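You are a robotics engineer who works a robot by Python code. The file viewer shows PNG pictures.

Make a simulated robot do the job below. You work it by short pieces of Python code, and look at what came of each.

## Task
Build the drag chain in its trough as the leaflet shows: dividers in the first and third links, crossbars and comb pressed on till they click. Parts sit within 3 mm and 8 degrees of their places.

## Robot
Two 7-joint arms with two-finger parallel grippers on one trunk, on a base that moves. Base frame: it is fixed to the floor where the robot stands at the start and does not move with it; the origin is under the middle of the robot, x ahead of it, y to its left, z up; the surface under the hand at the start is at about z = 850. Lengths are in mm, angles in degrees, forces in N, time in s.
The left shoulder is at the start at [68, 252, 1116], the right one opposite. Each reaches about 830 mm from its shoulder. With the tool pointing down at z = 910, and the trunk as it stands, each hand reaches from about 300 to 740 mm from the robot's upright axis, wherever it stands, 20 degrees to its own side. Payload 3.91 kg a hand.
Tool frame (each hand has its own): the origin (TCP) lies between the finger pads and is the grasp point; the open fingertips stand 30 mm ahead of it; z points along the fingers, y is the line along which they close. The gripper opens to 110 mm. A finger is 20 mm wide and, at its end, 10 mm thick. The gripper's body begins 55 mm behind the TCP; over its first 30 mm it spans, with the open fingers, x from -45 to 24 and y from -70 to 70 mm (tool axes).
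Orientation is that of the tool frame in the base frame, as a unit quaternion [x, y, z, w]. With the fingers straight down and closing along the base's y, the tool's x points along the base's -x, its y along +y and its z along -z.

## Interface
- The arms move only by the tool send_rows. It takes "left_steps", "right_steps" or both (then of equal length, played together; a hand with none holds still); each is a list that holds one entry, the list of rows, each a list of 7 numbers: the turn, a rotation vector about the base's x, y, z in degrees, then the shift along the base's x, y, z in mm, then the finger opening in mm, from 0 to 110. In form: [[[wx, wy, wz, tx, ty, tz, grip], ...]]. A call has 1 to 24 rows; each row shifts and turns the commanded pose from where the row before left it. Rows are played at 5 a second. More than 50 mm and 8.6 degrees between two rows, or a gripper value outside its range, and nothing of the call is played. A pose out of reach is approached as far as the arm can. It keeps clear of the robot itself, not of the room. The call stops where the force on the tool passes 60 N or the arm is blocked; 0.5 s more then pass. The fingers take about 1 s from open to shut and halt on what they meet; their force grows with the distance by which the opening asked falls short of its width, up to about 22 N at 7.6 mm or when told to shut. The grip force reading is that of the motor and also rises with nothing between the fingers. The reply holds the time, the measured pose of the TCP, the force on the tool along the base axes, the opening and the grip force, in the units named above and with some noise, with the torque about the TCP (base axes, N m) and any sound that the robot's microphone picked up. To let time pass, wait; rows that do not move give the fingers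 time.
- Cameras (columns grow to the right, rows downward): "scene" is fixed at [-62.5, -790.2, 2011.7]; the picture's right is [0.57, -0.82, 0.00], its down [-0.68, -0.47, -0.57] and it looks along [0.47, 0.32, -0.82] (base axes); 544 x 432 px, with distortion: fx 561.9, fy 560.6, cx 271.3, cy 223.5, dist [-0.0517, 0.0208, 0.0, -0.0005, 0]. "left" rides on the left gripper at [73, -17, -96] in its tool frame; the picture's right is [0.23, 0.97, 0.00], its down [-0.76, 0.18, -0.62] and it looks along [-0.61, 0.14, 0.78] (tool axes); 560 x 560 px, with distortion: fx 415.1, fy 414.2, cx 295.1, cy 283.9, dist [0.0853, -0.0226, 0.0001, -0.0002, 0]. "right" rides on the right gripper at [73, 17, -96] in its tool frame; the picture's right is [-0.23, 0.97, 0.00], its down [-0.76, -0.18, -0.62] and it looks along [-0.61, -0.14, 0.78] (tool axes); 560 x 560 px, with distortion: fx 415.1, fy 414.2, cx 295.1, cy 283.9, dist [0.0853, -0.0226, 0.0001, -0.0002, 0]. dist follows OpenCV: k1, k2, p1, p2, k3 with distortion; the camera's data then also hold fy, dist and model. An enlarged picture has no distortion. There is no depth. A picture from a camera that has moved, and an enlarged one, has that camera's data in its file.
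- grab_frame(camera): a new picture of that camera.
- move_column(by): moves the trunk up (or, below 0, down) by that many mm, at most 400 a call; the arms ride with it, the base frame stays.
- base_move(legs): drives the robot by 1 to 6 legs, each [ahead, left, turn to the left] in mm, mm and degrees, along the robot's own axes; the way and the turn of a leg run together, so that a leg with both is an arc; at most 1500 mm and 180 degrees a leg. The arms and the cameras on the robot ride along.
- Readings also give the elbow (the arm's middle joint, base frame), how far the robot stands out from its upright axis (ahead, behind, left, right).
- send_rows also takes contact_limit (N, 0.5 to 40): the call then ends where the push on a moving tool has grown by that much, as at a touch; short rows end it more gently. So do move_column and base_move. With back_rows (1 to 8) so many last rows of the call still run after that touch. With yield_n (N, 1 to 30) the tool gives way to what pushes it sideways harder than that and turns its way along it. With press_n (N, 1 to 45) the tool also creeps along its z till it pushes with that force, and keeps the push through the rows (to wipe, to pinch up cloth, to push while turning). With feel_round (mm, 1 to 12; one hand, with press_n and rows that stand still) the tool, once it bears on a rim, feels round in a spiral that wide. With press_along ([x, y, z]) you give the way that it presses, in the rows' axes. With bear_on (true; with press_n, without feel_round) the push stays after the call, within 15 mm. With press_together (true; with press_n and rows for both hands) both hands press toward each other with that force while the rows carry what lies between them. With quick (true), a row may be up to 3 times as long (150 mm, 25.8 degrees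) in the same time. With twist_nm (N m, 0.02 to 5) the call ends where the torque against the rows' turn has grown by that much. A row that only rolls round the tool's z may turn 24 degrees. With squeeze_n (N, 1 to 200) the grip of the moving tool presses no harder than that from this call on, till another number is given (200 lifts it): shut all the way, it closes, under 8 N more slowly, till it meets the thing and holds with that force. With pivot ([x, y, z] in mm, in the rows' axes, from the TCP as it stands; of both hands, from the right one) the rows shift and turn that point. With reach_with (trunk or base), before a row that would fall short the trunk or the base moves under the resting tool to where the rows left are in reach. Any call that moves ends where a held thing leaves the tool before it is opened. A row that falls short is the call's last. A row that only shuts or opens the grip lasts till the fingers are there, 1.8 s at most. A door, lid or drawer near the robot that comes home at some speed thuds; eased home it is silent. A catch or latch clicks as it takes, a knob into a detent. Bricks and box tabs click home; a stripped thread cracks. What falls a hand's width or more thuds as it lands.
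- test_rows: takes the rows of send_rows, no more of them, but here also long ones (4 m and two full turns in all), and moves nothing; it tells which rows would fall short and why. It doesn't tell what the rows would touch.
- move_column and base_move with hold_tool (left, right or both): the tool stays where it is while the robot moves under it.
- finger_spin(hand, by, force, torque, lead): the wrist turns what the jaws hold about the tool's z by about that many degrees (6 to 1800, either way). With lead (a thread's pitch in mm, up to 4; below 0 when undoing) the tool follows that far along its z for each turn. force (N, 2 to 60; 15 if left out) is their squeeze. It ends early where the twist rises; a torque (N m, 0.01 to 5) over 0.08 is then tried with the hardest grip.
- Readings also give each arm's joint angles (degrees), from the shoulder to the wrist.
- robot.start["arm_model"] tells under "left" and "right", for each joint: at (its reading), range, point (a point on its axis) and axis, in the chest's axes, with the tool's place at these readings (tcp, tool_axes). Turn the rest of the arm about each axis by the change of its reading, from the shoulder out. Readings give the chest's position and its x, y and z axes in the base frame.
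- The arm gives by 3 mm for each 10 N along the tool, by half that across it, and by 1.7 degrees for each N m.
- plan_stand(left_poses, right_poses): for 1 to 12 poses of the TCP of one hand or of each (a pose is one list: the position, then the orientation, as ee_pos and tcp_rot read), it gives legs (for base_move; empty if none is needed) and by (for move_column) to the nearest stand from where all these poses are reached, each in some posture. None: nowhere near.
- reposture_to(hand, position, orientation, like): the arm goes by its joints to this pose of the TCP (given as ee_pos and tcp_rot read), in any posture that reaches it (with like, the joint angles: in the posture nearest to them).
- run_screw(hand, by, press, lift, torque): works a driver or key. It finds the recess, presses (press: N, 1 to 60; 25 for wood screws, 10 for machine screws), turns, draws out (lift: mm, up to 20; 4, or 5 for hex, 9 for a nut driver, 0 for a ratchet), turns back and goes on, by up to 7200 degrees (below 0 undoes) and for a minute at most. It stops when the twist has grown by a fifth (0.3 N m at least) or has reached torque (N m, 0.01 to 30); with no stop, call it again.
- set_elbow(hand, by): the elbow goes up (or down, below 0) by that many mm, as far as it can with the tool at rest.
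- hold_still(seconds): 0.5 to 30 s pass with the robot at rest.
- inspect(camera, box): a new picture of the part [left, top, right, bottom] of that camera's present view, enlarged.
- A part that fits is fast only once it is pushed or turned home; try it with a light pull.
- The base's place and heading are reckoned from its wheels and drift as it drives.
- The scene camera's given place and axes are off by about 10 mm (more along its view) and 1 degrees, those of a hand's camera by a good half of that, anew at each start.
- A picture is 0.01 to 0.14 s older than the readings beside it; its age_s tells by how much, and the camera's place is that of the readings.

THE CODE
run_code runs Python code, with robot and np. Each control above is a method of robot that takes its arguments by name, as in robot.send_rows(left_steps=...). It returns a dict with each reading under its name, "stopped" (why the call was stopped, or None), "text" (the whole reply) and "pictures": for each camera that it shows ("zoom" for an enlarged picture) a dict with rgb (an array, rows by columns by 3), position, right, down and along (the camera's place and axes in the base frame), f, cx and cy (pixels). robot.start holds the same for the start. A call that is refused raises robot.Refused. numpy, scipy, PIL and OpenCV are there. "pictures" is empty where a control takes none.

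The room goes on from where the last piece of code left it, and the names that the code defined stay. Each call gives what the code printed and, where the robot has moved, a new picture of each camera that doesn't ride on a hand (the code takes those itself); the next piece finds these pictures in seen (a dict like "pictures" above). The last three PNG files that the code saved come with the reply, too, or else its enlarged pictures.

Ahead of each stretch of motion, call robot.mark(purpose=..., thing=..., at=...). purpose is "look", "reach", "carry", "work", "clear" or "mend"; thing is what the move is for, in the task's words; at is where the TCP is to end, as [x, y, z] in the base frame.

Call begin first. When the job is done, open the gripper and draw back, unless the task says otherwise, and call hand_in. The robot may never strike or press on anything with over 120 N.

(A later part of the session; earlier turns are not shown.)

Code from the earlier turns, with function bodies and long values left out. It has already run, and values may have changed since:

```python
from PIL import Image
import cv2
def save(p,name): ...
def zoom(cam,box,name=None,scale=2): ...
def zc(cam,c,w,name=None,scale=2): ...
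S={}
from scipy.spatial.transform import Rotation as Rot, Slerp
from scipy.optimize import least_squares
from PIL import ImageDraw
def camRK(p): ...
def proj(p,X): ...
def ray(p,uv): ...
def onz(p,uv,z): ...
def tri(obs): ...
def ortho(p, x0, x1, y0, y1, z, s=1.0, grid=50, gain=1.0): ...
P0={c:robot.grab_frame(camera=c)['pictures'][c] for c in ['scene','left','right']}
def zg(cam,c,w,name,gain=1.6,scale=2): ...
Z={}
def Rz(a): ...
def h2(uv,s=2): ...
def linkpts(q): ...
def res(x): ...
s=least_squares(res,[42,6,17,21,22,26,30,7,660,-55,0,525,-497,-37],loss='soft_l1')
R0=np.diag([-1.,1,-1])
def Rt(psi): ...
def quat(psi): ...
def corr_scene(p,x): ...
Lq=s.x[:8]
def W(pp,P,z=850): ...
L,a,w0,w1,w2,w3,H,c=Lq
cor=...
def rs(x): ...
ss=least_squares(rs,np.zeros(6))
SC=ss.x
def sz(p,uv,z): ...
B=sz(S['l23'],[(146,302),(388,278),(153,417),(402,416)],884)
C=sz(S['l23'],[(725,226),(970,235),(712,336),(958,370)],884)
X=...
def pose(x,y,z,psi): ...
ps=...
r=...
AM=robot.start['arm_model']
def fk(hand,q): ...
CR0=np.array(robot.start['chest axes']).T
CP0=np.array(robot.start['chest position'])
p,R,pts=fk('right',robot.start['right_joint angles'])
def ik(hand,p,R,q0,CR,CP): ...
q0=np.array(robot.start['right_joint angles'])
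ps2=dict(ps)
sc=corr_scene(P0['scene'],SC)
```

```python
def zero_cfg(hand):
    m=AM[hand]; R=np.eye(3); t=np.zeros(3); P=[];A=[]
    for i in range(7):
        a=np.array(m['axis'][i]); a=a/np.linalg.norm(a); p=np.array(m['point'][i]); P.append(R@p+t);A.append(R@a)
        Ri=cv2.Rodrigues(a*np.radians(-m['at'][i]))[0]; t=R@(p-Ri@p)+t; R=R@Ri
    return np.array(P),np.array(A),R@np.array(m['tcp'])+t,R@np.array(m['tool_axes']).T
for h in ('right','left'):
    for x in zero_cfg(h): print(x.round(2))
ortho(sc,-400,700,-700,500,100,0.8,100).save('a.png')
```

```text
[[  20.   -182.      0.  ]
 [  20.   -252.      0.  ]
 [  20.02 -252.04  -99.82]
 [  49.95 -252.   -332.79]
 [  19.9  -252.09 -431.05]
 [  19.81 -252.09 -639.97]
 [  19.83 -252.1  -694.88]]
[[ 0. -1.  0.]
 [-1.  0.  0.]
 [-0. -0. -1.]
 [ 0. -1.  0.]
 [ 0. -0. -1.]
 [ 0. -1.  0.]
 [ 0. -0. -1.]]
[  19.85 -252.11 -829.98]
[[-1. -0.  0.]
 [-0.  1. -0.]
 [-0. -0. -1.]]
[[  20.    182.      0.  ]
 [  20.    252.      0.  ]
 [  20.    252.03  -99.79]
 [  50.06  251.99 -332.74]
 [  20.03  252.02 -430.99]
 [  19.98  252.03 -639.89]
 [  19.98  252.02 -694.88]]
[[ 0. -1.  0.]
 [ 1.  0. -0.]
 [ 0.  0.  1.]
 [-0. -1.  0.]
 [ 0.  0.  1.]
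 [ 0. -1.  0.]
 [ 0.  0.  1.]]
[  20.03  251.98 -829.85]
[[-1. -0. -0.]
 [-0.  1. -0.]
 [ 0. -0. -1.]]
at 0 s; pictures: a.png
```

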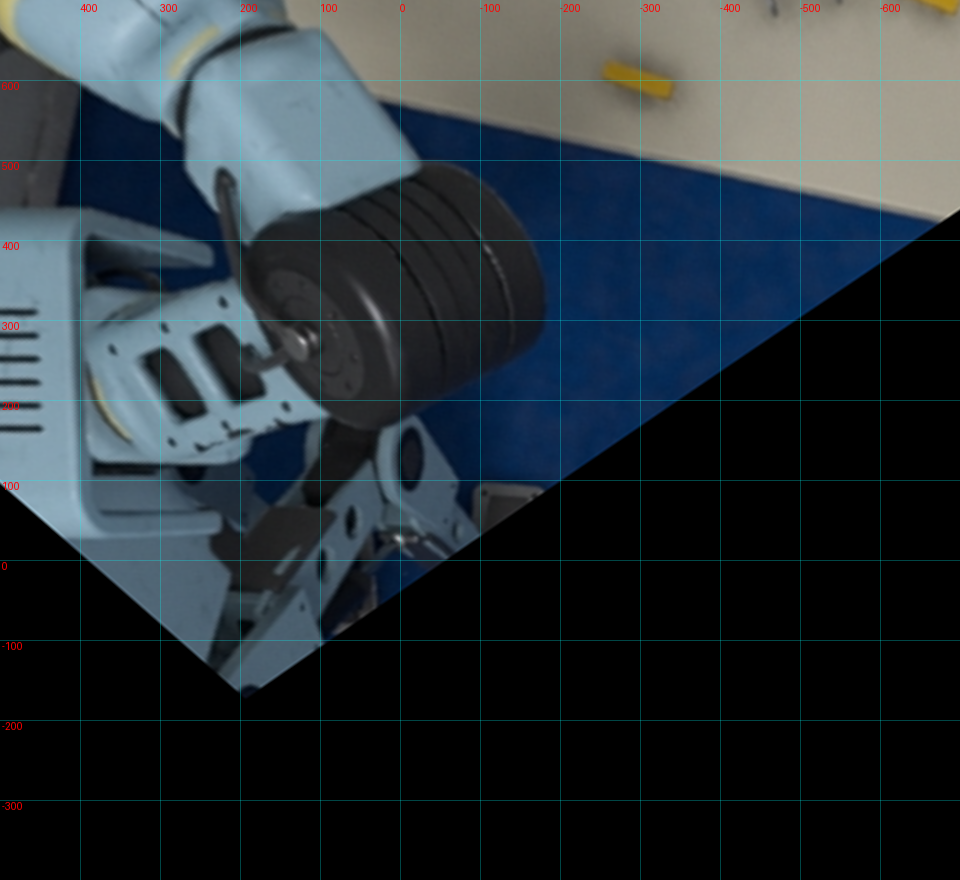

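```python
import warnings; warnings.filterwarnings('ignore')
def Ry(a):
    a=np.radians(a); return np.array([[np.cos(a),0,np.sin(a)],[0,1,0],[-np.sin(a),0,np.cos(a)]])
_q4=np.linspace(11,160,300); _d=np.array([np.linalg.norm(np.array([30,0,-333])+Ry(-q)@[-30,0,-307]) for q in _q4])
wrap=lambda a:(a+180)%360-180
def ikall(hand,p,R,CR,CP,n=72):
    sg=-1 if hand=='right' else 1
    Sh=np.array([20,sg*252.,0]); Wp=CR.T@(np.array(p)-190*R[:,2]-CP)-Sh; d=np.linalg.norm(Wp)
    if d>_d.max() or d<_d.min(): return None
    q4=np.interp(-d,-_d,_q4); w=np.array([30,0,-333])+Ry(-q4)@[-30,0,-307]
    Ra=Rot.align_vectors([Wp],[w])[0]
    R3=Rot.from_rotvec(np.outer(np.linspace(0,2*np.pi,n,endpoint=False),Wp/d))*Ra
    e=R3.as_euler('YXZ',degrees=True); e2=wrap(np.c_[e[:,0]+180,180-e[:,1],e[:,2]+180])
    Rw=(R3*Rot.from_matrix(Ry(-q4))).inv()*Rot.from_matrix(CR.T@R@R0)
    f=Rw.as_euler('ZYZ',degrees=True)
    Q=np.vstack([np.c_[ee*[-1,sg,sg],np.full(n,q4),f*[sg,-1,sg]] for ee in (e,e2)])
    E=(R3.apply([30,0,-333])+Sh)@CR.T+CP; E=np.vstack([E,E])
    rg=np.array(AM[hand]['range']); m=np.minimum(Q-rg[:,0],rg[:,1]-Q); m[:,3]=min(144-q4,q4-20)
    return Q,m.min(1),E
def chest(st): return Rz(st[2])@CR0,Rz(st[2])@CP0+[st[0],st[1],st[3] if len(st)>3 else 0]
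def show(st,PS,hand='right'):
    CR,CP=chest(st); print(st,'shoulder',(CR@[20,-252 if hand=='right' else 252,0]+CP).round(0),'left hand',(Rz(st[2])@[430,-31,1205]+[st[0],st[1],0]).round(0))
    for k,v in PS.items():
        o=ikall(hand,v[:3],Rt(v[3]),CR,CP)
        if o is None: print(' ',k,'none'); continue
        Q,m,E=o; m=np.where(E[:,2]>990,m,-99); t=' %-5s'%k
        for b in (Q[:,1]>90,Q[:,1]<=90):
            i=np.argmax(np.where(b,m,-999)); t+=' | %4d %s ez%d'%(m[i],Q[i].round(0).astype(int),E[i,2])
        print(t)
PS=dict(A=(656,-53,895,177),Ah=(656,-53,970,177),B=(726,-213,895,-52),C=(831,-327,895,-62),Ch=(831,-327,960,-62),D=(521,-494,895,140),E=(430,-613,895,12),E2=(430,-613,895,192),
 P1=(527,-106,900,78),P1h=(527,-106,970,78),P3=(505,-204,900,78),P5=(484,-300,900,78),P5b=(484,-300,900,-102),X1=(527,-106,920,-12),X4=(495,-250,920,-12),dv=(613,-360,900,78),cb1=(737,-88,885,65),cb2=(334,-496,885,73),cb3=(401,-711,885,67),cb4=(410,-80,885,60),comb=(467,-741,895,-12))
for st in [(84,-54,15),(30,-96,30),(0,-140,42)]: show(st,PS)
```

```text
(84, -54, 15) shoulder [ 215. -280. 1116.] left hand [ 507.   27. 1205.]
 A     |   -2 [ -64  150   89   89   88  -87 -103] ez1100 |   38 [ 127   29 -108   89   98  -76 -103] ez1153
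 Ah    |   -2 [ -57  150   90   89   94  -93 -103] ez1141 |   32 [ 135   29 -106   89  105  -82 -105] ez1194
 B     |   12 [-50 134  67  84  99 -76 103] ez1153 |   35 [ 125   47 -106   84   96  -80  103] ez1136
 C     |    6 [-60 141  76  42 100 -83  79] ez1118 |   22 [112   0  79  42 -78 -92  36] ez1081
 Ch    |    6 [-59 141  92  42  89 -94  79] ez1130 |   21 [122  -1  91  42 -93 -92  36] ez1137
 D     |   24 [  38  121  -42  119  107  -50 -116] ez1274 |   24 [ 146    2  116  119 -104  -55  125] ez1255
 E     |   21 [101 126 -89 114  94 -74  -9] ez1168 |   29 [ 119   18   96  114  -88  -84 -130] ez1116
 E2    |   13 [ 44 133 -70 114 127 -37 155] ez1318 |   29 [119  18  96 114 -88 -84  50] ez1116
 P1    |    9 [-51 138  74 123  91 -78  17] ez1153 |   20 [ 143   37 -124  123   98  -64   16] ez1219
 P1h   |   10 [-54 136  89 123  97 -91  16] ez1151 |   21 [ 148   40 -116  123  106  -73   12] ez1240
 P3    |    9 [-15 137  28 135  99 -50   7] ez1282 |    9 [ 154   54 -136  135   93  -64    9] ez1220
 P5    |    3 [  6 140  -5 141 101 -35  -9] ez1337 |    3 [ 142   84 -121  141   86  -83   -6] ez1127
 P5b   |    2 [  6 144  -7 141 104 -30 169] ez1351 |    1 [  42   69  -11  141   79 -107  171] ez1003
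 X1    |   10 [-54 137  81 123  92 -84 106] ez1143 |   20 [ 146   37 -123  123  101  -65  104] ez1232
 X4    |    5 [  1 140  10 139 106 -42  86] ez1331 |    5 [ 163   65 -142  139   94  -71   92] ez1209
 dv    |   31 [ -8 114  18 112 102 -64 -32] ez1216 |   30 [ 138   78 -117  112   91  -82  -30] ez1134
 cb1   |   -4 [-65 152  89  70  88 -86  -8] ez1095 |   37 [ 124   27 -108   70  100  -78   -9] ez1136
 cb2   |   -1 [ 24 147 -74 145 121  -4 -76] ez1379 |   -1 [ 100    7   95  145  -77 -104  151] ez1008
 cb3   |   20 [ 87 126 -90  96 107 -63 -86] ez1206 |   20 [-46  51  80  96  81 -94 -84] ez1061
 cb4   |    0 [-63 146  82 139  83 -85  60] ez1103 |    5 [ 163    8 -141  139   99  -33   60] ez1331
 comb  |   32 [107 114 -91  81  97 -79  -7] ez1139 |   39 [ 129   39   99   81 -101  -76  -91] ez1155
(30, -96, 30) shoulder [ 215. -280. 1116.] left hand [ 418.   92. 1205.]
 A     |   11 [ -54  136   73   89   96  -79 -103] ez1142 |   36 [ 126   44 -107   89   96  -79 -103] ez1142
 Ah    |   11 [ -54  135   87   89   95  -92 -103] ez1147 |   30 [ 140   43 -114   89  106  -81 -105] ez1199
 B     |   24 [-38 123  49  84 105 -71 102] ez1176 |   33 [ 125   62 -104   84   94  -81  103] ez1128
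 C     |   17 [-48 130  46  42 121 -75  76] ez1148 |   22 [111  15  80  42 -76 -93  36] ez1078
 Ch    |   19 [-46 128  60  42 110 -86  78] ez1162 |   21 [122  14  88  42 -91 -93  36] ez1134
 D     |   24 [  86  122  -79  120   97  -67 -112] ez1202 |   24 [117   9  95 120 -86 -87 122] ez1104
 E     |    8 [ 60 139 -90 114 124 -39 -23] ez1313 |   29 [ 121   33   96  114  -89  -82 -130] ez1126
 E2    |    8 [ 60 139 -90 114 124 -39 157] ez1313 |   29 [121  33  96 114 -89 -82  50] ez1126
 P1    |   20 [-42 125  62 123  93 -74  17] ez1172 |   20 [ 144   53 -126  123   95  -70   16] ez1194
 P1h   |   21 [-31 125  62 123 103 -79  14] ez1211 |   21 [ 142   57 -110  123  101  -84   15] ez1188
 P3    |    9 [  0 135   5 135 103 -42   5] ez1311 |    9 [ 155   74 -136  135   89  -76    9] ez1166
 P5    |    3 [ 15 142 -25 141 106 -27 -13] ez1359 |    3 [ 154  -17  128  141  -95  -49 -158] ez1290
 P5b   |    3 [ 15 142 -25 141 106 -27 167] ez1359 |    3 [154 -17 128 141 -95 -49  22] ez1290
 X1    |   20 [-39 124  62 123  96 -76 106] ez1183 |   20 [ 147   53 -126  123   98  -71  105] ez1205
 X4    |    5 [ 13 141 -11 139 111 -35  82] ez1354 |    5 [ 163   88 -136  139   89  -87   93] ez1125
 dv    |   31 [ 24 113 -20 112 105 -60 -33] ez1236 |   25 [-21  84  48 112  86 -90 -30] ez1093
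 cb1   |    9 [-56 138  72  70  99 -78  -9] ez1133 |   36 [ 124   42 -108   70   99  -78   -9] ez1133
 cb2   |   -1 [ -1 148 -86 145 -92 -28 143] ez1346 |   -1 [  97   21  100  145  -77 -105  151] ez999
 cb3   |   13 [  56  134 -101   97  148  -39 -109] ez1299 |   17 [-49  37  85  97  80 -94 -84] ez1058
 cb4   |    5 [-36 140  53 139  89 -63  62] ez1216 |    5 [ 156   31 -141  139   93  -48   62] ez1278
 comb  |   21 [  -4  125  -89   81 -138  -52  -76] ez1256 |   36 [ 133   54   95   81 -101  -75  -91] ez1157
(0, -140, 42) shoulder [ 219. -282. 1116.] left hand [ 340.  125. 1205.]
 A     |   20 [ -42  127   56   90  102  -72 -103] ez1174 |   35 [ 128   56 -108   90   95  -79 -102] ez1139
 Ah    |   22 [ -41  124   69   90  101  -86 -103] ez1178 |   29 [ 139   56 -111   90  101  -86 -103] ez1178
 B     |   35 [-27 112  37  85 105 -71 102] ez1176 |   33 [ 129   74 -108   85   94  -82  104] ez1127
 C     |   24 [-37 121  23  45 133 -71  75] ez1167 |   24 [113  25  88  45 -83 -90  35] ez1089
 Ch    |   24 [-27 122  21  45 130 -78  75] ez1196 |   24 [125  25  94  45 -99 -90  35] ez1147
 D     |   14 [ 101  133  -91  120   94  -72 -111] ez1179 |   23 [113  20  94 120 -84 -90 121] ez1085
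 E     |   13 [ -36  134  -90  115  -99  -66 -129] ez1205 |   28 [ 121   45   95  115  -88  -83 -131] ez1120
 E2    |   13 [-36 134 -90 115 -99 -66  51] ez1205 |   28 [121  45  95 115 -88 -83  49] ez1120
 P1    |   20 [-15 125  27 124 100 -59  16] ez1244 |   20 [ 141   68 -121  124   91  -77   18] ez1158
 P1h   |   20 [ -6 123  31 123 109 -69  12] ez1259 |   20 [ 145   69 -113  123   99  -87   16] ez1171
 P3    |    8 [ 10 137 -12 136 106 -36   4] ez1332 |    8 [ 27  88  -3 136  85 -88  10] ez1101
 P5    |    2 [ 23 142 -40 142 106 -25 -12] ez1363 |    2 [  96  -19   79  142  -79 -108 -155] ez998
 P5b   |    2 [ 23 142 -40 142 106 -25 168] ez1363 |    2 [  96  -19   79  142  -79 -108   25] ez998
 X1    |   20 [-11 125  26 124 104 -60 104] ez1255 |   20 [ 145   68 -122  124   94  -78  107] ez1169
 X4    |    4 [ 22 140 -26 140 111 -34  83] ez1358 |    4 [ 157  -17  125  140 -101  -50  -53] ez1302
 dv    |   30 [ 54 115 -50 113 104 -61 -32] ez1231 |   26 [ 143    6  112  113 -105  -59 -146] ez1239
 cb1   |   18 [-45 128  54  71 108 -72  -9] ez1162 |   36 [ 126   54 -111   71   99  -78   -8] ez1135
 cb2   |   -1 [-65 144 -79 146 -81 -88 146] ez1092 |   -1 [  93   32  106  146  -76 -107  150] ez993
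 cb3   |   14 [  32  129 -117   97 -150  -38 -157] ez1302 |   18 [-48  24  89  97  78 -96 -84] ez1048
 cb4   |    4 [-18 141  29 139  93 -47  63] ez1283 |    4 [ 155   46 -142  139   90  -57   64] ez1243
 comb  |   31 [ -29  116  -97   82 -108  -70  -90] ez1182 |   35 [129  65  92  82 -96 -80 -92] ez1136
at 0 s; pictures: none, as the robot has not moved
```

```python
src=r'''
from scipy.ndimage import map_coordinates, gaussian_filter
from scipy.spatial import ConvexHull
def lift(poly,ax,h):
    poly=np.asarray(poly,float); return np.insert(poly,ax,h,axis=1)
class M:
    def __init__(s): s.seg=[]; s.sol=[]
    def prism(s,poly,ax,lo,hi,edges=True,solid=True,sides=True,caps=(1,1)):
        A=lift(poly,ax,lo); B=lift(poly,ax,hi)
        if solid: s.sol.append(np.vstack([A,B]))
        if edges:
            if caps[0]: s.seg.append(np.stack([A,np.roll(A,-1,0)],1))
            if caps[1]: s.seg.append(np.stack([B,np.roll(B,-1,0)],1))
            if sides: s.seg.append(np.stack([A,B],1))
    def box(s,u0,u1,v0,v1,z0,z1,**k): s.prism([(u0,v0),(u1,v0),(u1,v1),(u0,v1)],2,z0,z1,**k)
    def cyl(s,c,r,ax,lo,hi,n=12,**k):
        t=np.linspace(0,2*np.pi,n,endpoint=False); r=r/np.cos(np.pi/n)**0.8
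        s.prism(np.c_[c[0]+r*np.cos(t),c[1]+r*np.sin(t)],ax,lo,hi,sides=False,**k)
    def done(s): s.seg=np.concatenate(s.seg); return s
def hookplate(m,g,a,v0,v1):
    L,H,c,p,sw,st,sc,sb=[g[k] for k in 'L H c p sw st sc sb'.split()]
    out=[(a,0),(a,H),(-L+c,H),(-L,H-c),(-L,c),(-L+g['hc'],g['hz']),(-p-sw-sb,g['hz']),(-p-sw,g['hz']+sb),(-p-sw,st-sc),(-p-sw+sc,st),(-p+sw-sc,st),(-p+sw,st-sc),(-p+sw,sb),(-p+sw+sb,0)]
    m.prism(out,1,v0,v1,solid=False)
    m.prism([out[0],out[1],(-p+sw,H),out[12],out[13]],1,v0,v1,edges=False)
    m.prism([(-p+sw+1,H),(-p-sw-1,H),(-p-sw-1,st),(-p+sw+1,st)],1,v0,v1,edges=False)
    m.prism([(-p-sw,H)]+out[2:8],1,v0,v1,edges=False)
def pinplate(m,g,a,s):
    L,H,c=g['L'],g['H'],g['c']
    m.prism([(a,0),(L-c,0),(L,c),(L,H-c),(L-c,H),(a,H)],1,s*g['w0'],s*g['w1'])
    m.cyl((g['p'],H/2),g['pr'],1,s*g['w1'],s*g['w4'],caps=(0,1))
def m_link(g):
    m=M()
    for s in (-1,1):
        pinplate(m,g,-g['a'],s); hookplate(m,g,g['a'],s*g['w2'],s*g['w3'])
    m.box(-g['fb'],g['fb'],-g['w0'],g['w0'],0,g['fh'])
    m.box(-g['su'],g['su'],-g['sv'],g['sv'],g['fh'],g['sh'],caps=(0,1))
    m.box(-g['hu'],g['hu'],-g['hv'],g['hv'],g['fh'],g['sh'],caps=(0,1),sides=False,solid=False)
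    return m.done()
def m_trough(g):
    # origin: floor top, where a link 0 (the fixed bracket) would have its middle
    m=M(); u0,u1,w,t=g['tu0'],g['tu1'],g['tw'],g['tt']
    m.box(u0,u1,-w,w,-t,0)
    for s in (-1,1):
        m.box(g['ru0'],g['ru1'],s*g['rv0'],s*g['rv1'],0,g['rh'],caps=(0,1))
        pinplate(m,g,g['ba'],s)
        for u in (u0+g['so'],u1-g['so']): m.cyl((u,s*g['sy']),g['sr'],2,0,g['sz'])
        m.cyl((g['bsu'],s*g['bsv']),g['sr'],2,g['bh'],g['bh']+g['sz'])
    m.box(g['bu0'],g['bu1'],-g['w1'],g['w1'],0,g['bh'],edges=False)
    return m.done()
def m_cb(g):
    # origin: underside of the bar; long along v
    m=M(); m.box(-g['cw'],g['cw'],-g['cl'],g['cl'],0,g['ct'])
    for s in (-1,1): m.box(-g['lu'],g['lu'],s*g['lv0'],s*g['lv1'],-g['lh'],0,caps=(1,0))
    return m.done()
def m_div(g):
    # origin: underside of the plate
    m=M(); m.box(-g['dl'],g['dl'],-g['dt'],g['dt'],0,g['dh']); m.box(-g['dfl'],g['dfl'],-g['dft'],g['dft'],-g['dfh'],0,caps=(1,0)); return m.done()
def m_divs(g):
    m=M(); m.box(-g['dl'],g['dl'],-g['dt'],g['dt'],0,g['dh']); return m.done()
MOD=dict(link=m_link,trough=m_trough,cb=m_cb,div=m_div,divs=m_divs)
def T4(R,p):
    T=np.eye(4); T[:3,:3]=R; T[:3,3]=p; return T
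def rv(w): return cv2.Rodrigues(np.radians(np.array(w,float)))[0]
def Tx(x): return T4(rv(x[3:6]),x[:3])
def To(x): return T4(Rz(x[3])@rv([x[4],x[5],0]),x[:3])   # x,y,z,yaw,roll,pitch
def xo(T):
    R=T[:3,:3]; s=least_squares(lambda a:(To(np.r_[0,0,0,a])[:3,:3]-R).ravel(),[np.degrees(np.arctan2(R[1,0],R[0,0])),0,0]); return np.r_[T[:3,3],s.x]
def app(T,X): return np.asarray(X,float)@T[:3,:3].T+T[:3,3]
inv=np.linalg.inv
def Tcam(p):
    R,c,K,d=camRK(p); return T4(R.T,c)
def pcam(p,Y):
    x=Y[...,0]/Y[...,2]; y=Y[...,1]/Y[...,2]
    if 'dist' in p:
        d=p['dist']; r2=np.minimum(x*x+y*y,1.6); k=1+d[0]*r2+d[1]*r2*r2
        x,y=x*k+2*d[2]*x*y+d[3]*(r2+2*x*x),y*k+d[2]*(r2+2*y*y)+2*d[3]*x*y
    return np.stack([p['f']*x+p['cx'],p.get('fy',p['f'])*y+p['cy']],-1)
def hidden(Y,sols,eps=0.06):
    hid=np.zeros(len(Y),bool)
    for V in sols:
        E=ConvexHull(V).equations; n=E[:,:3]; d=E[:,3]+eps
        a=Y@n.T
        with np.errstate(divide='ignore',invalid='ignore'): t=-d/a
        lo=np.where(a<0,t,-np.inf).max(1); hi=np.where(a>0,t,np.inf).min(1)
        hid|=(np.maximum(lo,0)<np.minimum(hi,1))
    return hid
def samples(p,items,step=7,extra=()):
    # items: list of (name,model,T cam<-obj)
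    H,Wd=p['rgb'].shape[:2]; sols=[app(T,V) for n,m,T in items for V in m.sol]+list(extra); out=[]
    for n,m,T in items:
        Sg=app(T,m.seg); ok=(Sg[...,2]>-300).all(1)
        ln=np.linalg.norm(Sg[:,0]-Sg[:,1],axis=1); zz=np.maximum(Sg[...,2].min(1),60)
        uv=pcam(p,np.maximum(Sg,[-1e9,-1e9,5])); lp=np.minimum(np.linalg.norm(uv[:,0]-uv[:,1],axis=1),2*ln*p['f']/zz)
        N=np.where(ok&(lp>4),np.maximum((lp/step).astype(int),1),0)
        if N.sum()==0: continue
        I=np.repeat(np.arange(len(N)),N); t=np.concatenate([(np.arange(k)+1)/(k+1) for k in N])
        D=Sg[I,1]-Sg[I,0]; Y=Sg[I,0]+t[:,None]*D; u=pcam(p,Y)
        k=(Y[:,2]>20)&(u[:,0]>4)&(u[:,0]<Wd-5)&(u[:,1]>4)&(u[:,1]<H-5)
        I,t,Y,u,D=I[k],t[k],Y[k],u[k],D[k]
        if len(I)==0: continue
        k=~hidden(Y,sols); I,t,Y,u,D=I[k],t[k],Y[k],u[k],D[k]
        if len(I)==0: continue
        tg=pcam(p,Y+1e-3*D)-u; tg/=np.linalg.norm(tg,axis=1,keepdims=True)
        out.append(dict(name=n,I=I,t=t,u=u,tg=tg,n=np.c_[-tg[:,1],tg[:,0]],z=Y[:,2]))
    return out
def match(p,sm,rng,thr=1.6):
    from scipy.spatial import cKDTree
    if '_g' not in p: p['_g']=gaussian_filter(p['rgb'].astype(np.float32),(0.6,0.6,0))
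    if not sm: return sm
    AU=np.vstack([s['u'] for s in sm]); AN=np.vstack([s['n'] for s in sm]); tree=cKDTree(AU)
    o=np.arange(-rng-1.5,rng+1.51,0.5)
    for s in sm:
        P=s['u'][:,None,None,:]+o[None,:,None,None]*s['n'][:,None,None,:]+np.arange(-2,2.1,1)[None,None,:,None]*s['tg'][:,None,None,:]
        V=np.stack([map_coordinates(p['_g'][...,c],[P[...,1],P[...,0]],order=1,mode='nearest').mean(2) for c in range(3)],-1)
        G=np.linalg.norm(V[:,2:]-V[:,:-2],axis=2)/1.73; oo=o[1:-1]
        pk=np.zeros_like(G,bool); pk[:,1:-1]=(G[:,1:-1]>=G[:,:-2])&(G[:,1:-1]>G[:,2:])
        sc=np.where(pk&(G>thr),np.sqrt(G)*np.exp(-0.5*(oo/(0.8*rng))**2),0); j=np.clip(sc.argmax(1),1,len(oo)-2); i=np.arange(len(j))
        a,b,c=G[i,j-1],G[i,j],G[i,j+1]; d=oo[j]+0.25*np.clip((a-c)/np.minimum(a-2*b+c,-1e-6),-1,1)
        q=s['u']+d[:,None]*s['n']; ok=sc.max(1)>0
        dd,kk=tree.query(q,k=min(6,len(AU))); dd=dd.reshape(len(q),-1); kk=kk.reshape(len(q),-1)
        dn=np.abs(((q[:,None]-AU[kk])*AN[kk]).sum(-1)); par=np.abs((AN[kk]*s['n'][:,None]).sum(-1))>0.9
        near=(par&(dd**2-dn**2<25)&(dn<np.abs(d)[:,None]-0.3)).any(1)
        if rng<6: ok&=~near
        if '_mask' in p: ok&=~p['_mask'][np.clip(q[:,1].round().astype(int),0,p['_mask'].shape[0]-1),np.clip(q[:,0].round().astype(int),0,p['_mask'].shape[1]-1)]
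        s.update(q=q,ok=ok,w=np.clip(b/10,0.2,1)*ok,d=d)
    return sm
def draw(p,sm,name,gain=1.5,scale=2):
    im=Image.fromarray((255*(p['rgb']/255.)**(1/gain)).astype(np.uint8)); im=im.resize((im.width*scale,im.height*scale),Image.LANCZOS); d=ImageDraw.Draw(im)
    for s in sm:
        for k,u in enumerate((s['u']+.5)*scale-.5):
            col=(0,255,0) if ('ok' in s and s['ok'][k]) else (255,60,255)
            d.ellipse([u[0]-1,u[1]-1,u[0]+1,u[1]+1],fill=col)
    if name: im.save(name)
    return im
# state: G shape, X named 6-vectors; a view: dict(p,cam,stop,objs=[(name,kind)])
def view_T(v,X):
    Tc=v['Tn']@Tx(X['cam_'+v['cam']])
    if v['stop'] in X: Tc=v['Tn']@TCT@Tx(X[v['stop']])@inv(TCT)@Tx(X['cam_'+v['cam']])
    if v.get('base'): Tc=To(X[v['base']])@Tc
    return Tc
F4=T4(np.diag([-1.,1,-1]),[0,0,0])
def obj_in_cam(v,name,X,Tc=None):
    if name.startswith('h_'): return inv(Tx(X['cam_'+v['cam']]))@TCT@F4@To(X[name])   # held: in the upright hand frame
    return inv(view_T(v,X) if Tc is None else Tc)@To(X[name])
def vsamples(v,step=7):
    ex=[]
    if v['cam']=='right' and 'open' in v:
        T=inv(Tx(X['cam_right']))@TCT; ex=[app(T,V) for V in finger_sols(v['open'])]
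    return samples(v['p'],[(n,MOD[k](G),obj_in_cam(v,n,X)) for n,k in v['objs']],step,ex)
def finger_sols(o):
    m=M()
    for s in (-1,1):
        m.box(-12.5,12.5,s*(o/2-1),s*(o/2+14),-10,32,edges=False); m.box(-15,15,s*(o/2-1),s*(o/2+24),-60,2,edges=False)
    return m.sol
def fit(views,free,gfree=(),rngs=(10,5,3,2),prior=None,verbose=True,step=7,gsig=3.0,extra=None):
    # free: {name: sigma 6-vector (0 = fixed)}; prior: {name: mean}
    prior=prior or {}
    idx=[(n,i) for n,sg in free.items() for i in range(6) if sg[i]>0]
    sig=np.array([free[n][i] for n,i in idx]+[gsig]*len(gfree),float)
    mean=np.array([prior.get(n,X[n])[i] for n,i in idx]+[G[k] for k in gfree],float)
    for rng in rngs:
        C=[]
        for v in views:
            sm=match(v['p'],vsamples(v,step),rng); kinds=dict(v['objs'])
            C.append([(s['name'],kinds[s['name']],s['I'][s['ok']],s['t'][s['ok']][:,None],s['q'][s['ok']],s['n'][s['ok']],s['w'][s['ok']]*v.get('w',1)) for s in sm if s['ok'].sum()>0])
        cache={}
        def f(x,raw=False):
            X2={k:np.array(a,float) for k,a in X.items()}; G2=dict(G)
            for (n,i),a in zip(idx,x): X2[n][i]=a
            for k,a in zip(gfree,x[len(idx):]): G2[k]=a
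            key=tuple(x[len(idx):]); ms=cache.setdefault(key,{}); r=[]
            for v,cs in zip(views,C):
                Tc=view_T(v,X2); rr=[np.zeros(0)]
                for n,k,I,t,q,nn,w in cs:
                    if k not in ms: ms[k]=MOD[k](G2).seg
                    Sg=ms[k][I]; Y=app(obj_in_cam(v,n,X2,Tc),Sg[:,0]*(1-t)+Sg[:,1]*t)
                    e=((pcam(v['p'],Y)-q)*nn).sum(1)
                    c=max(rng/4,0.6)
                    rr.append(e if raw else 0.6*w*c*np.sign(e)*np.sqrt(np.log1p((e/c)**2)))
                r.append(np.concatenate(rr))
            if raw: return r,X2,G2
            return np.concatenate(r+[(x-mean)/sig])
        x0=np.array([X[n][i] for n,i in idx]+[G[k] for k in gfree],float)
        s=least_squares(lambda d:f(x0+d),np.zeros(len(x0)),method='lm' if len(x0)<sum(len(c[2]) for cs in C for c in cs) else 'trf',max_nfev=12*(len(x0)+1),xtol=1e-4,ftol=1e-5,jac=lambda d:njac(f,x0+d))
        r,X2,G2=f(x0+s.x,True); X.update(X2); G.update(G2)
    sd=np.sqrt(np.diag(inv(s.jac.T@s.jac)))
    if verbose:
        print('views',[(len(e),round(float(np.median(np.abs(e))),2) if len(e) else None) for e in r])
        for n in free:
            print(n,X[n].round(2),'sd',np.array([sd[k] for k,(nn,i) in enumerate(idx) if nn==n]).round(2))
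        if gfree: print({k:(round(G[k],2),round(sd[len(idx)+j],2)) for j,k in enumerate(gfree)})
def njac(f,x,h=1e-3):
    f0=f(x); J=np.empty((len(f0),len(x)))
    for i in range(len(x)):
        y=x.copy(); y[i]+=h; J[:,i]=(f(y)-f0)/h
    return J
def vdraw(v,name,gain=1.5,rng=2,scale=2): return draw(v['p'],match(v['p'],vsamples(v),rng),name,gain,scale)
'''
open('lib.py','w').write(src); exec(src)
np.set_printoptions(legacy='1.25')
rs_=[robot.grab_frame(camera='right') for i in range(6)]
print(rs_[0].keys(), rs_[0]['text'])
for r in rs_: p=r['pictures']['right']; print(p['position'],(p['along']*100),p['right']*100)
Tt0=T4(Rot.from_quat(robot.start['right_tcp_rot']).as_matrix(),robot.start['right_ee_pos'])
print(np.array2string(inv(Tt0)@Tcam(P0['right']),precision=4), robot.start['right_tcp_rot'], robot.start['right_ee_pos'])
Tt0l=T4(Rot.from_quat(robot.start['left_tcp_rot']).as_matrix(),robot.start['left_ee_pos'])
print(np.array2string(inv(Tt0l)@Tcam(P0['left']),precision=4))
```

```text
dict_keys(['stopped', 'text', 'taken', 'pictures']) taken
[ 233.8 -289.  1243.3] [ 60.69 -14.05 -78.22] [22.57 97.42  0.03]
[ 233.8 -289.  1243.3] [ 60.69 -14.05 -78.22] [22.57 97.42  0.03]
[ 233.8 -289.  1243.3] [ 60.69 -14.05 -78.22] [22.57 97.42  0.03]
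[ 233.8 -289.  1243.3] [ 60.69 -14.05 -78.22] [22.57 97.42  0.03]
[ 233.8 -289.  1243.3] [ 60.69 -14.05 -78.22] [22.57 97.42  0.03]
[ 233.8 -289.  1243.3] [ 60.69 -14.05 -78.22] [22.57 97.42  0.03]
[[ -0.2257  -0.7633  -0.6054  72.0075]
 [  0.9742  -0.1755  -0.142   16.9925]
 [  0.0022  -0.6218   0.7832 -96.3104]
 [  0.       0.       0.       1.    ]] [0.0, 1.0, 0.001, 0.001] [306.0, -305.8, 1147.1]
[[  0.2268  -0.7642  -0.6037  72.0057]
 [  0.9739   0.1784   0.1401 -18.7   ]
 [  0.0006  -0.6198   0.7848 -97.2442]
 [  0.       0.       0.       1.    ]]
at 0 s; pictures: none, as the robot has not moved
```

```python
al=np.array([-0.606,-0.1405,0.783]); al/=np.linalg.norm(al); rt=np.array([al[1],-al[0],0]); rt/=np.linalg.norm(rt)
TTC=T4(np.c_[rt,np.cross(al,rt),al],[73,17,-96]); TCT=inv(TTC); print(TTC)
G=dict(L=41,a=6,w0=18.2,w1=21.9,w2=22.9,w3=26.4,w4=26.2,H=33.8,c=8,p=25,pr=4.8,sw=5.8,st=22.5,sc=3,sb=2.5,hc=3.5,hz=1.5,fb=7,fh=4,su=7.5,sv=6.2,sh=12,hu=5.5,hv=3.4,
 tu0=-38,tu1=322,tw=45.5,tt=3,ru0=-24,ru1=313,rv0=27.6,rv1=30.4,rh=5,ba=-6,so=8,sy=39,sr=4.9,sz=2.5,bsu=-17,bsv=11,bh=5,bu0=-30,bu1=-5,
 cw=7,cl=26.3,ct=6,lu=5,lv0=14.5,lv1=17.5,lh=6,dl=12,dt=3,dh=21,dfl=5,dft=3,dfh=8)
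G['hz']=0.5
X=dict(cam_right=np.zeros(6),cam_left=np.zeros(6),cam_scene=np.zeros(6))
def mkview(p,cam,stop,objs,**k):
    return dict(p=p,cam=cam,stop=stop,objs=objs,Tn=Tcam(corr_scene(p,SC) if cam=='scene' else p),**k)
def o6(x,y,z,yaw): return np.array([x,y,z,yaw,0,0.])
X.update(A=o6(655.86,-53.1,850,-2.5),D=o6(521.42,-494.34,850,-40.4),B=o6(726.1,-213.3,850,128.4),C=o6(830.8,-327.2,850,117.9))
X['As']=X['A'].copy();X['Ds']=X['D'].copy()
for n,(p,XX,uv) in zip(['Ds','As'],cor[:2]):
    X[n][:2]+=(onz(corr_scene(p,SC),uv,883.8)-XX).mean(0)[:2]
VS=[mkview(Z['Ll1'],'left','_',[('A','link')]),mkview(Z['Rl4'],'right','_',[('D','link')]),mkview(S['l4'],'scene','_',[('Ds','link')]),mkview(S['l1'],'scene','_',[('As','link')]),mkview(S['l23'],'scene','_',[('B','link'),('C','link')])]
PL=[10,10,0,10,0,0]
import time; t0=time.time()
fit(VS,{k:PL for k in ['A','D','As','Ds','B','C']},rngs=(8,5))
fit(VS,{k:PL for k in ['A','D','As','Ds','B','C']},'L a w0 w1 w2 w3 w4 H c p pr sw st sc sb hc hz fb fh su sv sh hu hv'.split(),rngs=(6,4,3,2))
print(time.time()-t0)
vdraw(VS[1],'a.png');vdraw(VS[2],'b.png');vdraw(VS[4],'c.png')
```

```text
[[ -0.23  -0.76  -0.61  73.  ]
 [  0.97  -0.18  -0.14  17.  ]
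 [  0.    -0.62   0.78 -96.  ]
 [  0.     0.     0.     1.  ]]
views [(410, 1.02), (493, 0.93), (279, 0.6), (227, 0.41), (388, 0.34)]
A [655.4  -53.14 850.    -2.73   0.     0.  ] sd [0.11 0.04 0.08]
D [ 521.11 -494.22  850.    -40.23    0.      0.  ] sd [0.09 0.07 0.06]
As [654.78 -50.68 850.    -2.52   0.     0.  ] sd [0.16 0.1  0.2 ]
Ds [ 520.82 -495.53  850.    -40.83    0.      0.  ] sd [0.1  0.08 0.16]
B [ 724.6  -214.02  850.    128.56    0.      0.  ] sd [0.13 0.13 0.24]
C [ 829.57 -328.34  850.    117.4     0.      0.  ] sd [0.13 0.14 0.25]
views [(411, 0.69), (518, 0.4), (288, 0.27), (237, 0.35), (426, 0.25)]
A [655.71 -53.02 850.    -2.96   0.     0.  ] sd [0.12 0.05 0.09]
D [ 521.15 -494.12  850.    -40.28    0.      0.  ] sd [0.11 0.08 0.06]
As [654.78 -50.62 850.    -2.43   0.     0.  ] sd [0.18 0.13 0.21]
Ds [ 520.95 -495.54  850.    -40.84    0.      0.  ] sd [0.12 0.09 0.17]
B [ 724.69 -213.94  850.    128.5     0.      0.  ] sd [0.17 0.15 0.25]
C [ 829.67 -328.29  850.    117.36    0.      0.  ] sd [0.17 0.15 0.25]
{'L': (40.96, 0.1), 'a': (6.01, 0.15), 'w0': (18.12, 0.04), 'w1': (22.1, 0.06), 'w2': (22.71, 0.04), 'w3': (26.65, 0.04), 'w4': (26.12, 0.14), 'H': (33.49, 0.18), 'c': (7.35, 0.26), 'p': (25.07, 0.13), 'pr': (5.12, 0.24), 'sw': (5.56, 0.13), 'st': (22.57, 0.58), 'sc': (2.93, 0.77), 'sb': (2.9, 0.49), 'hc': (3.57, 0.42), 'hz': (0.21, 0.5), 'fb': (7.93, 0.1), 'fh': (4.13, 0.23), 'su': (7.99, 0.12), 'sv': (6.03, 0.11), 'sh': (11.88, 0.18), 'hu': (5.35, 0.17), 'hv': (3.35, 0.13)}
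2.9066739082336426
at 0 s; pictures: a.png, b.png, c.png
```

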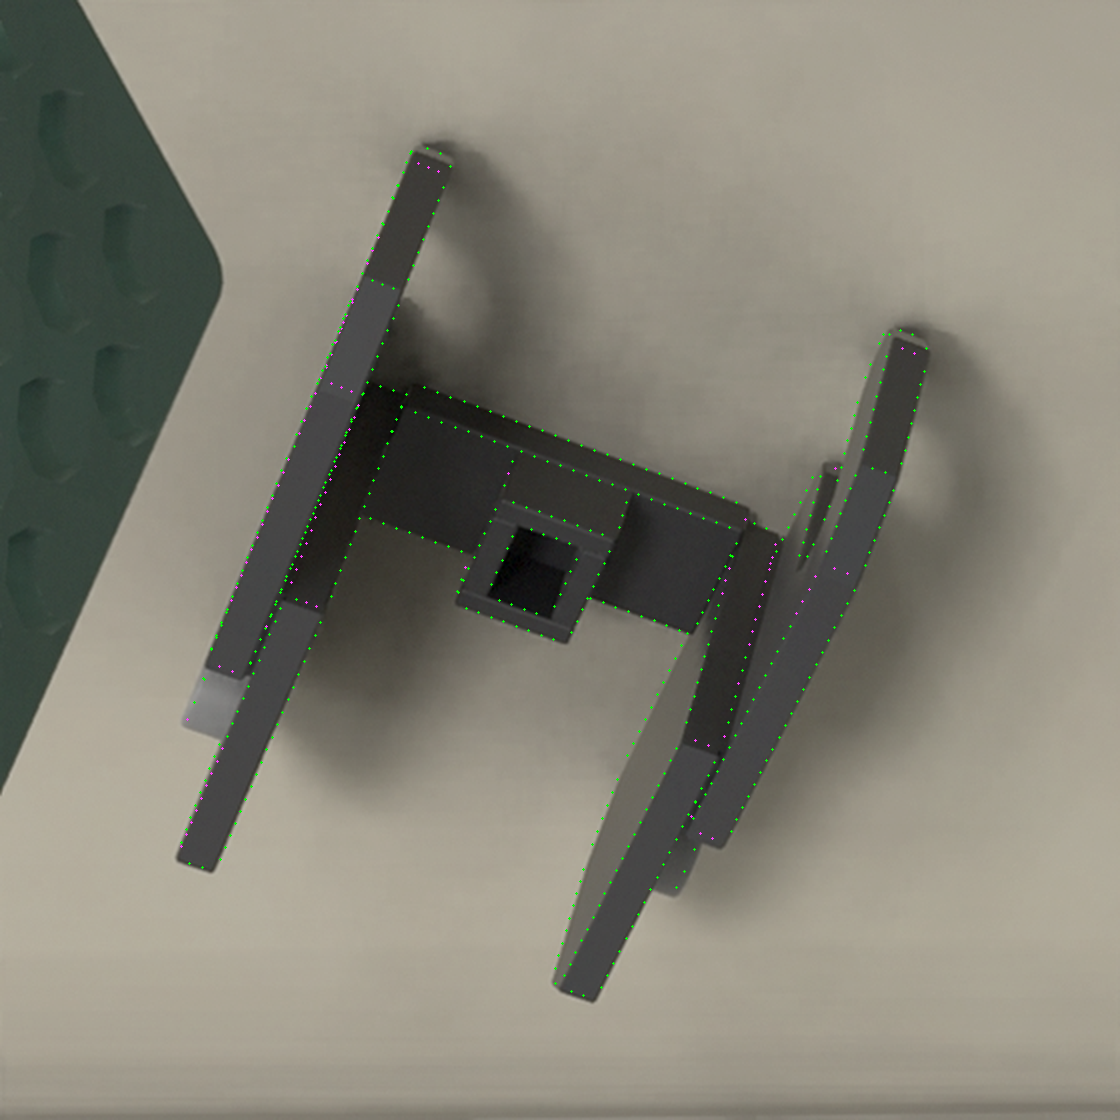

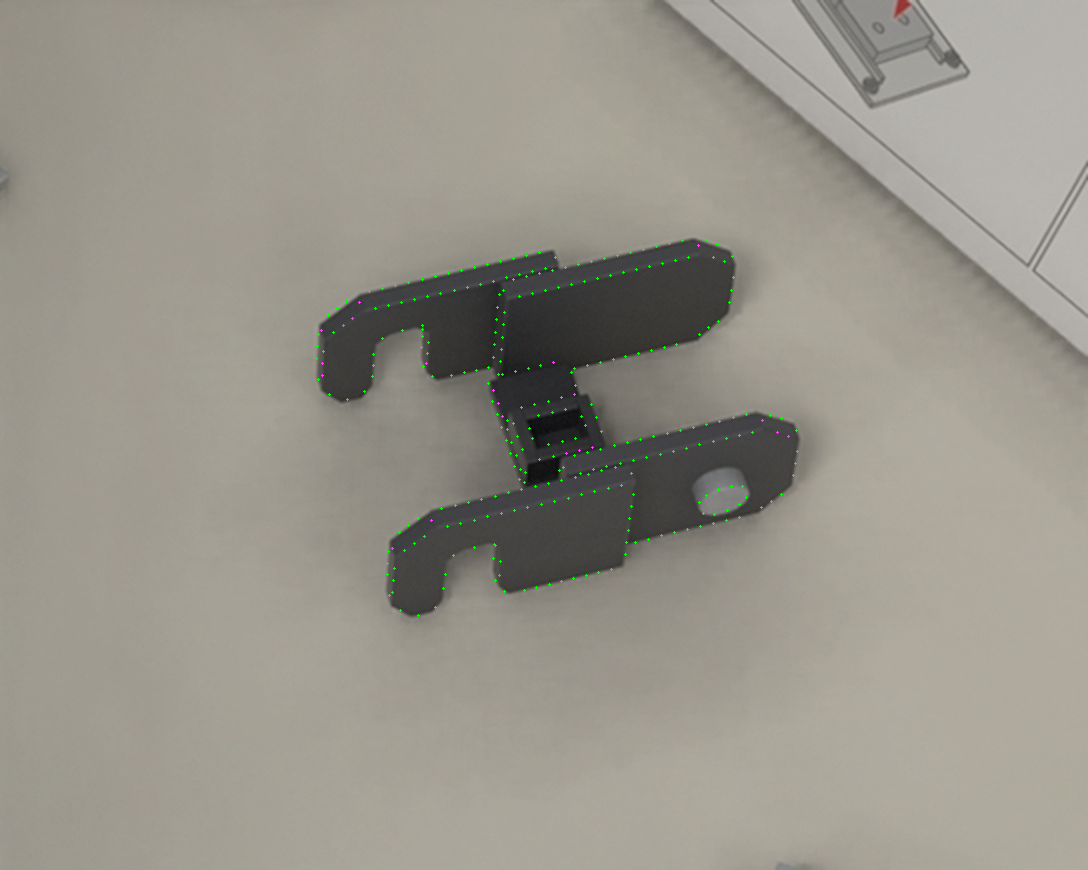

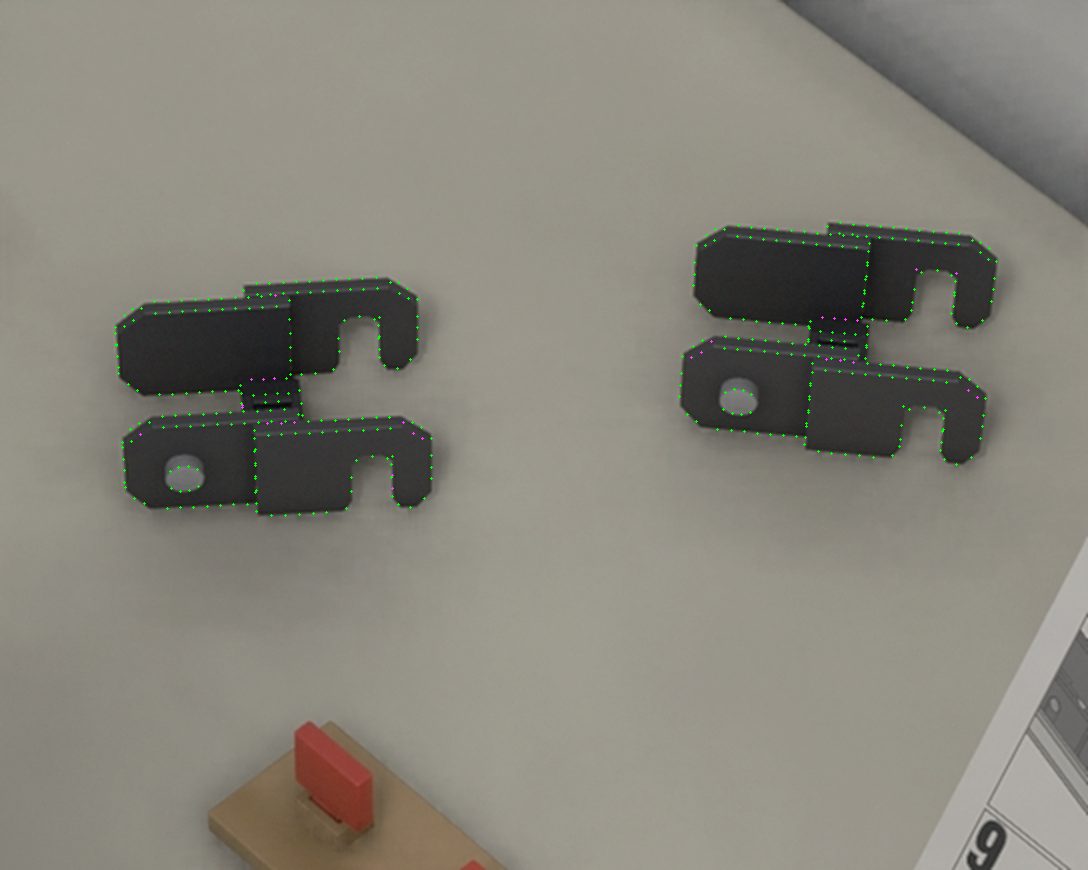

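```python
Z['f0']=zg('right',(100,290),160,'a.png',1.5)
Z['f1']=zg('right',(480,205),160,'b.png',1.5)
for k,sgn in (('f0',-1),('f1',1)):
    print(k,(pcam(Z[k],app(TCT,[(10,sgn*55,30),(-10,sgn*55,30),(10,sgn*65,30),(10,sgn*55,0),(-10,sgn*55,0)]))+.5)*2-.5)
zg('scene',(92,95),100,'c.png',1.5);
```

```text
f0 [[788.25 167.34]
 [956.28 474.85]
 [606.54 205.56]
 [576.29 543.23]
 [792.38 870.42]]
f1 [[ 428.68  282.46]
 [ 424.44  665.64]
 [ 661.82  233.42]
 [ 678.52  611.16]
 [ 648.25 1036.11]]
at 0 s; pictures: a.png, b.png, c.png
```

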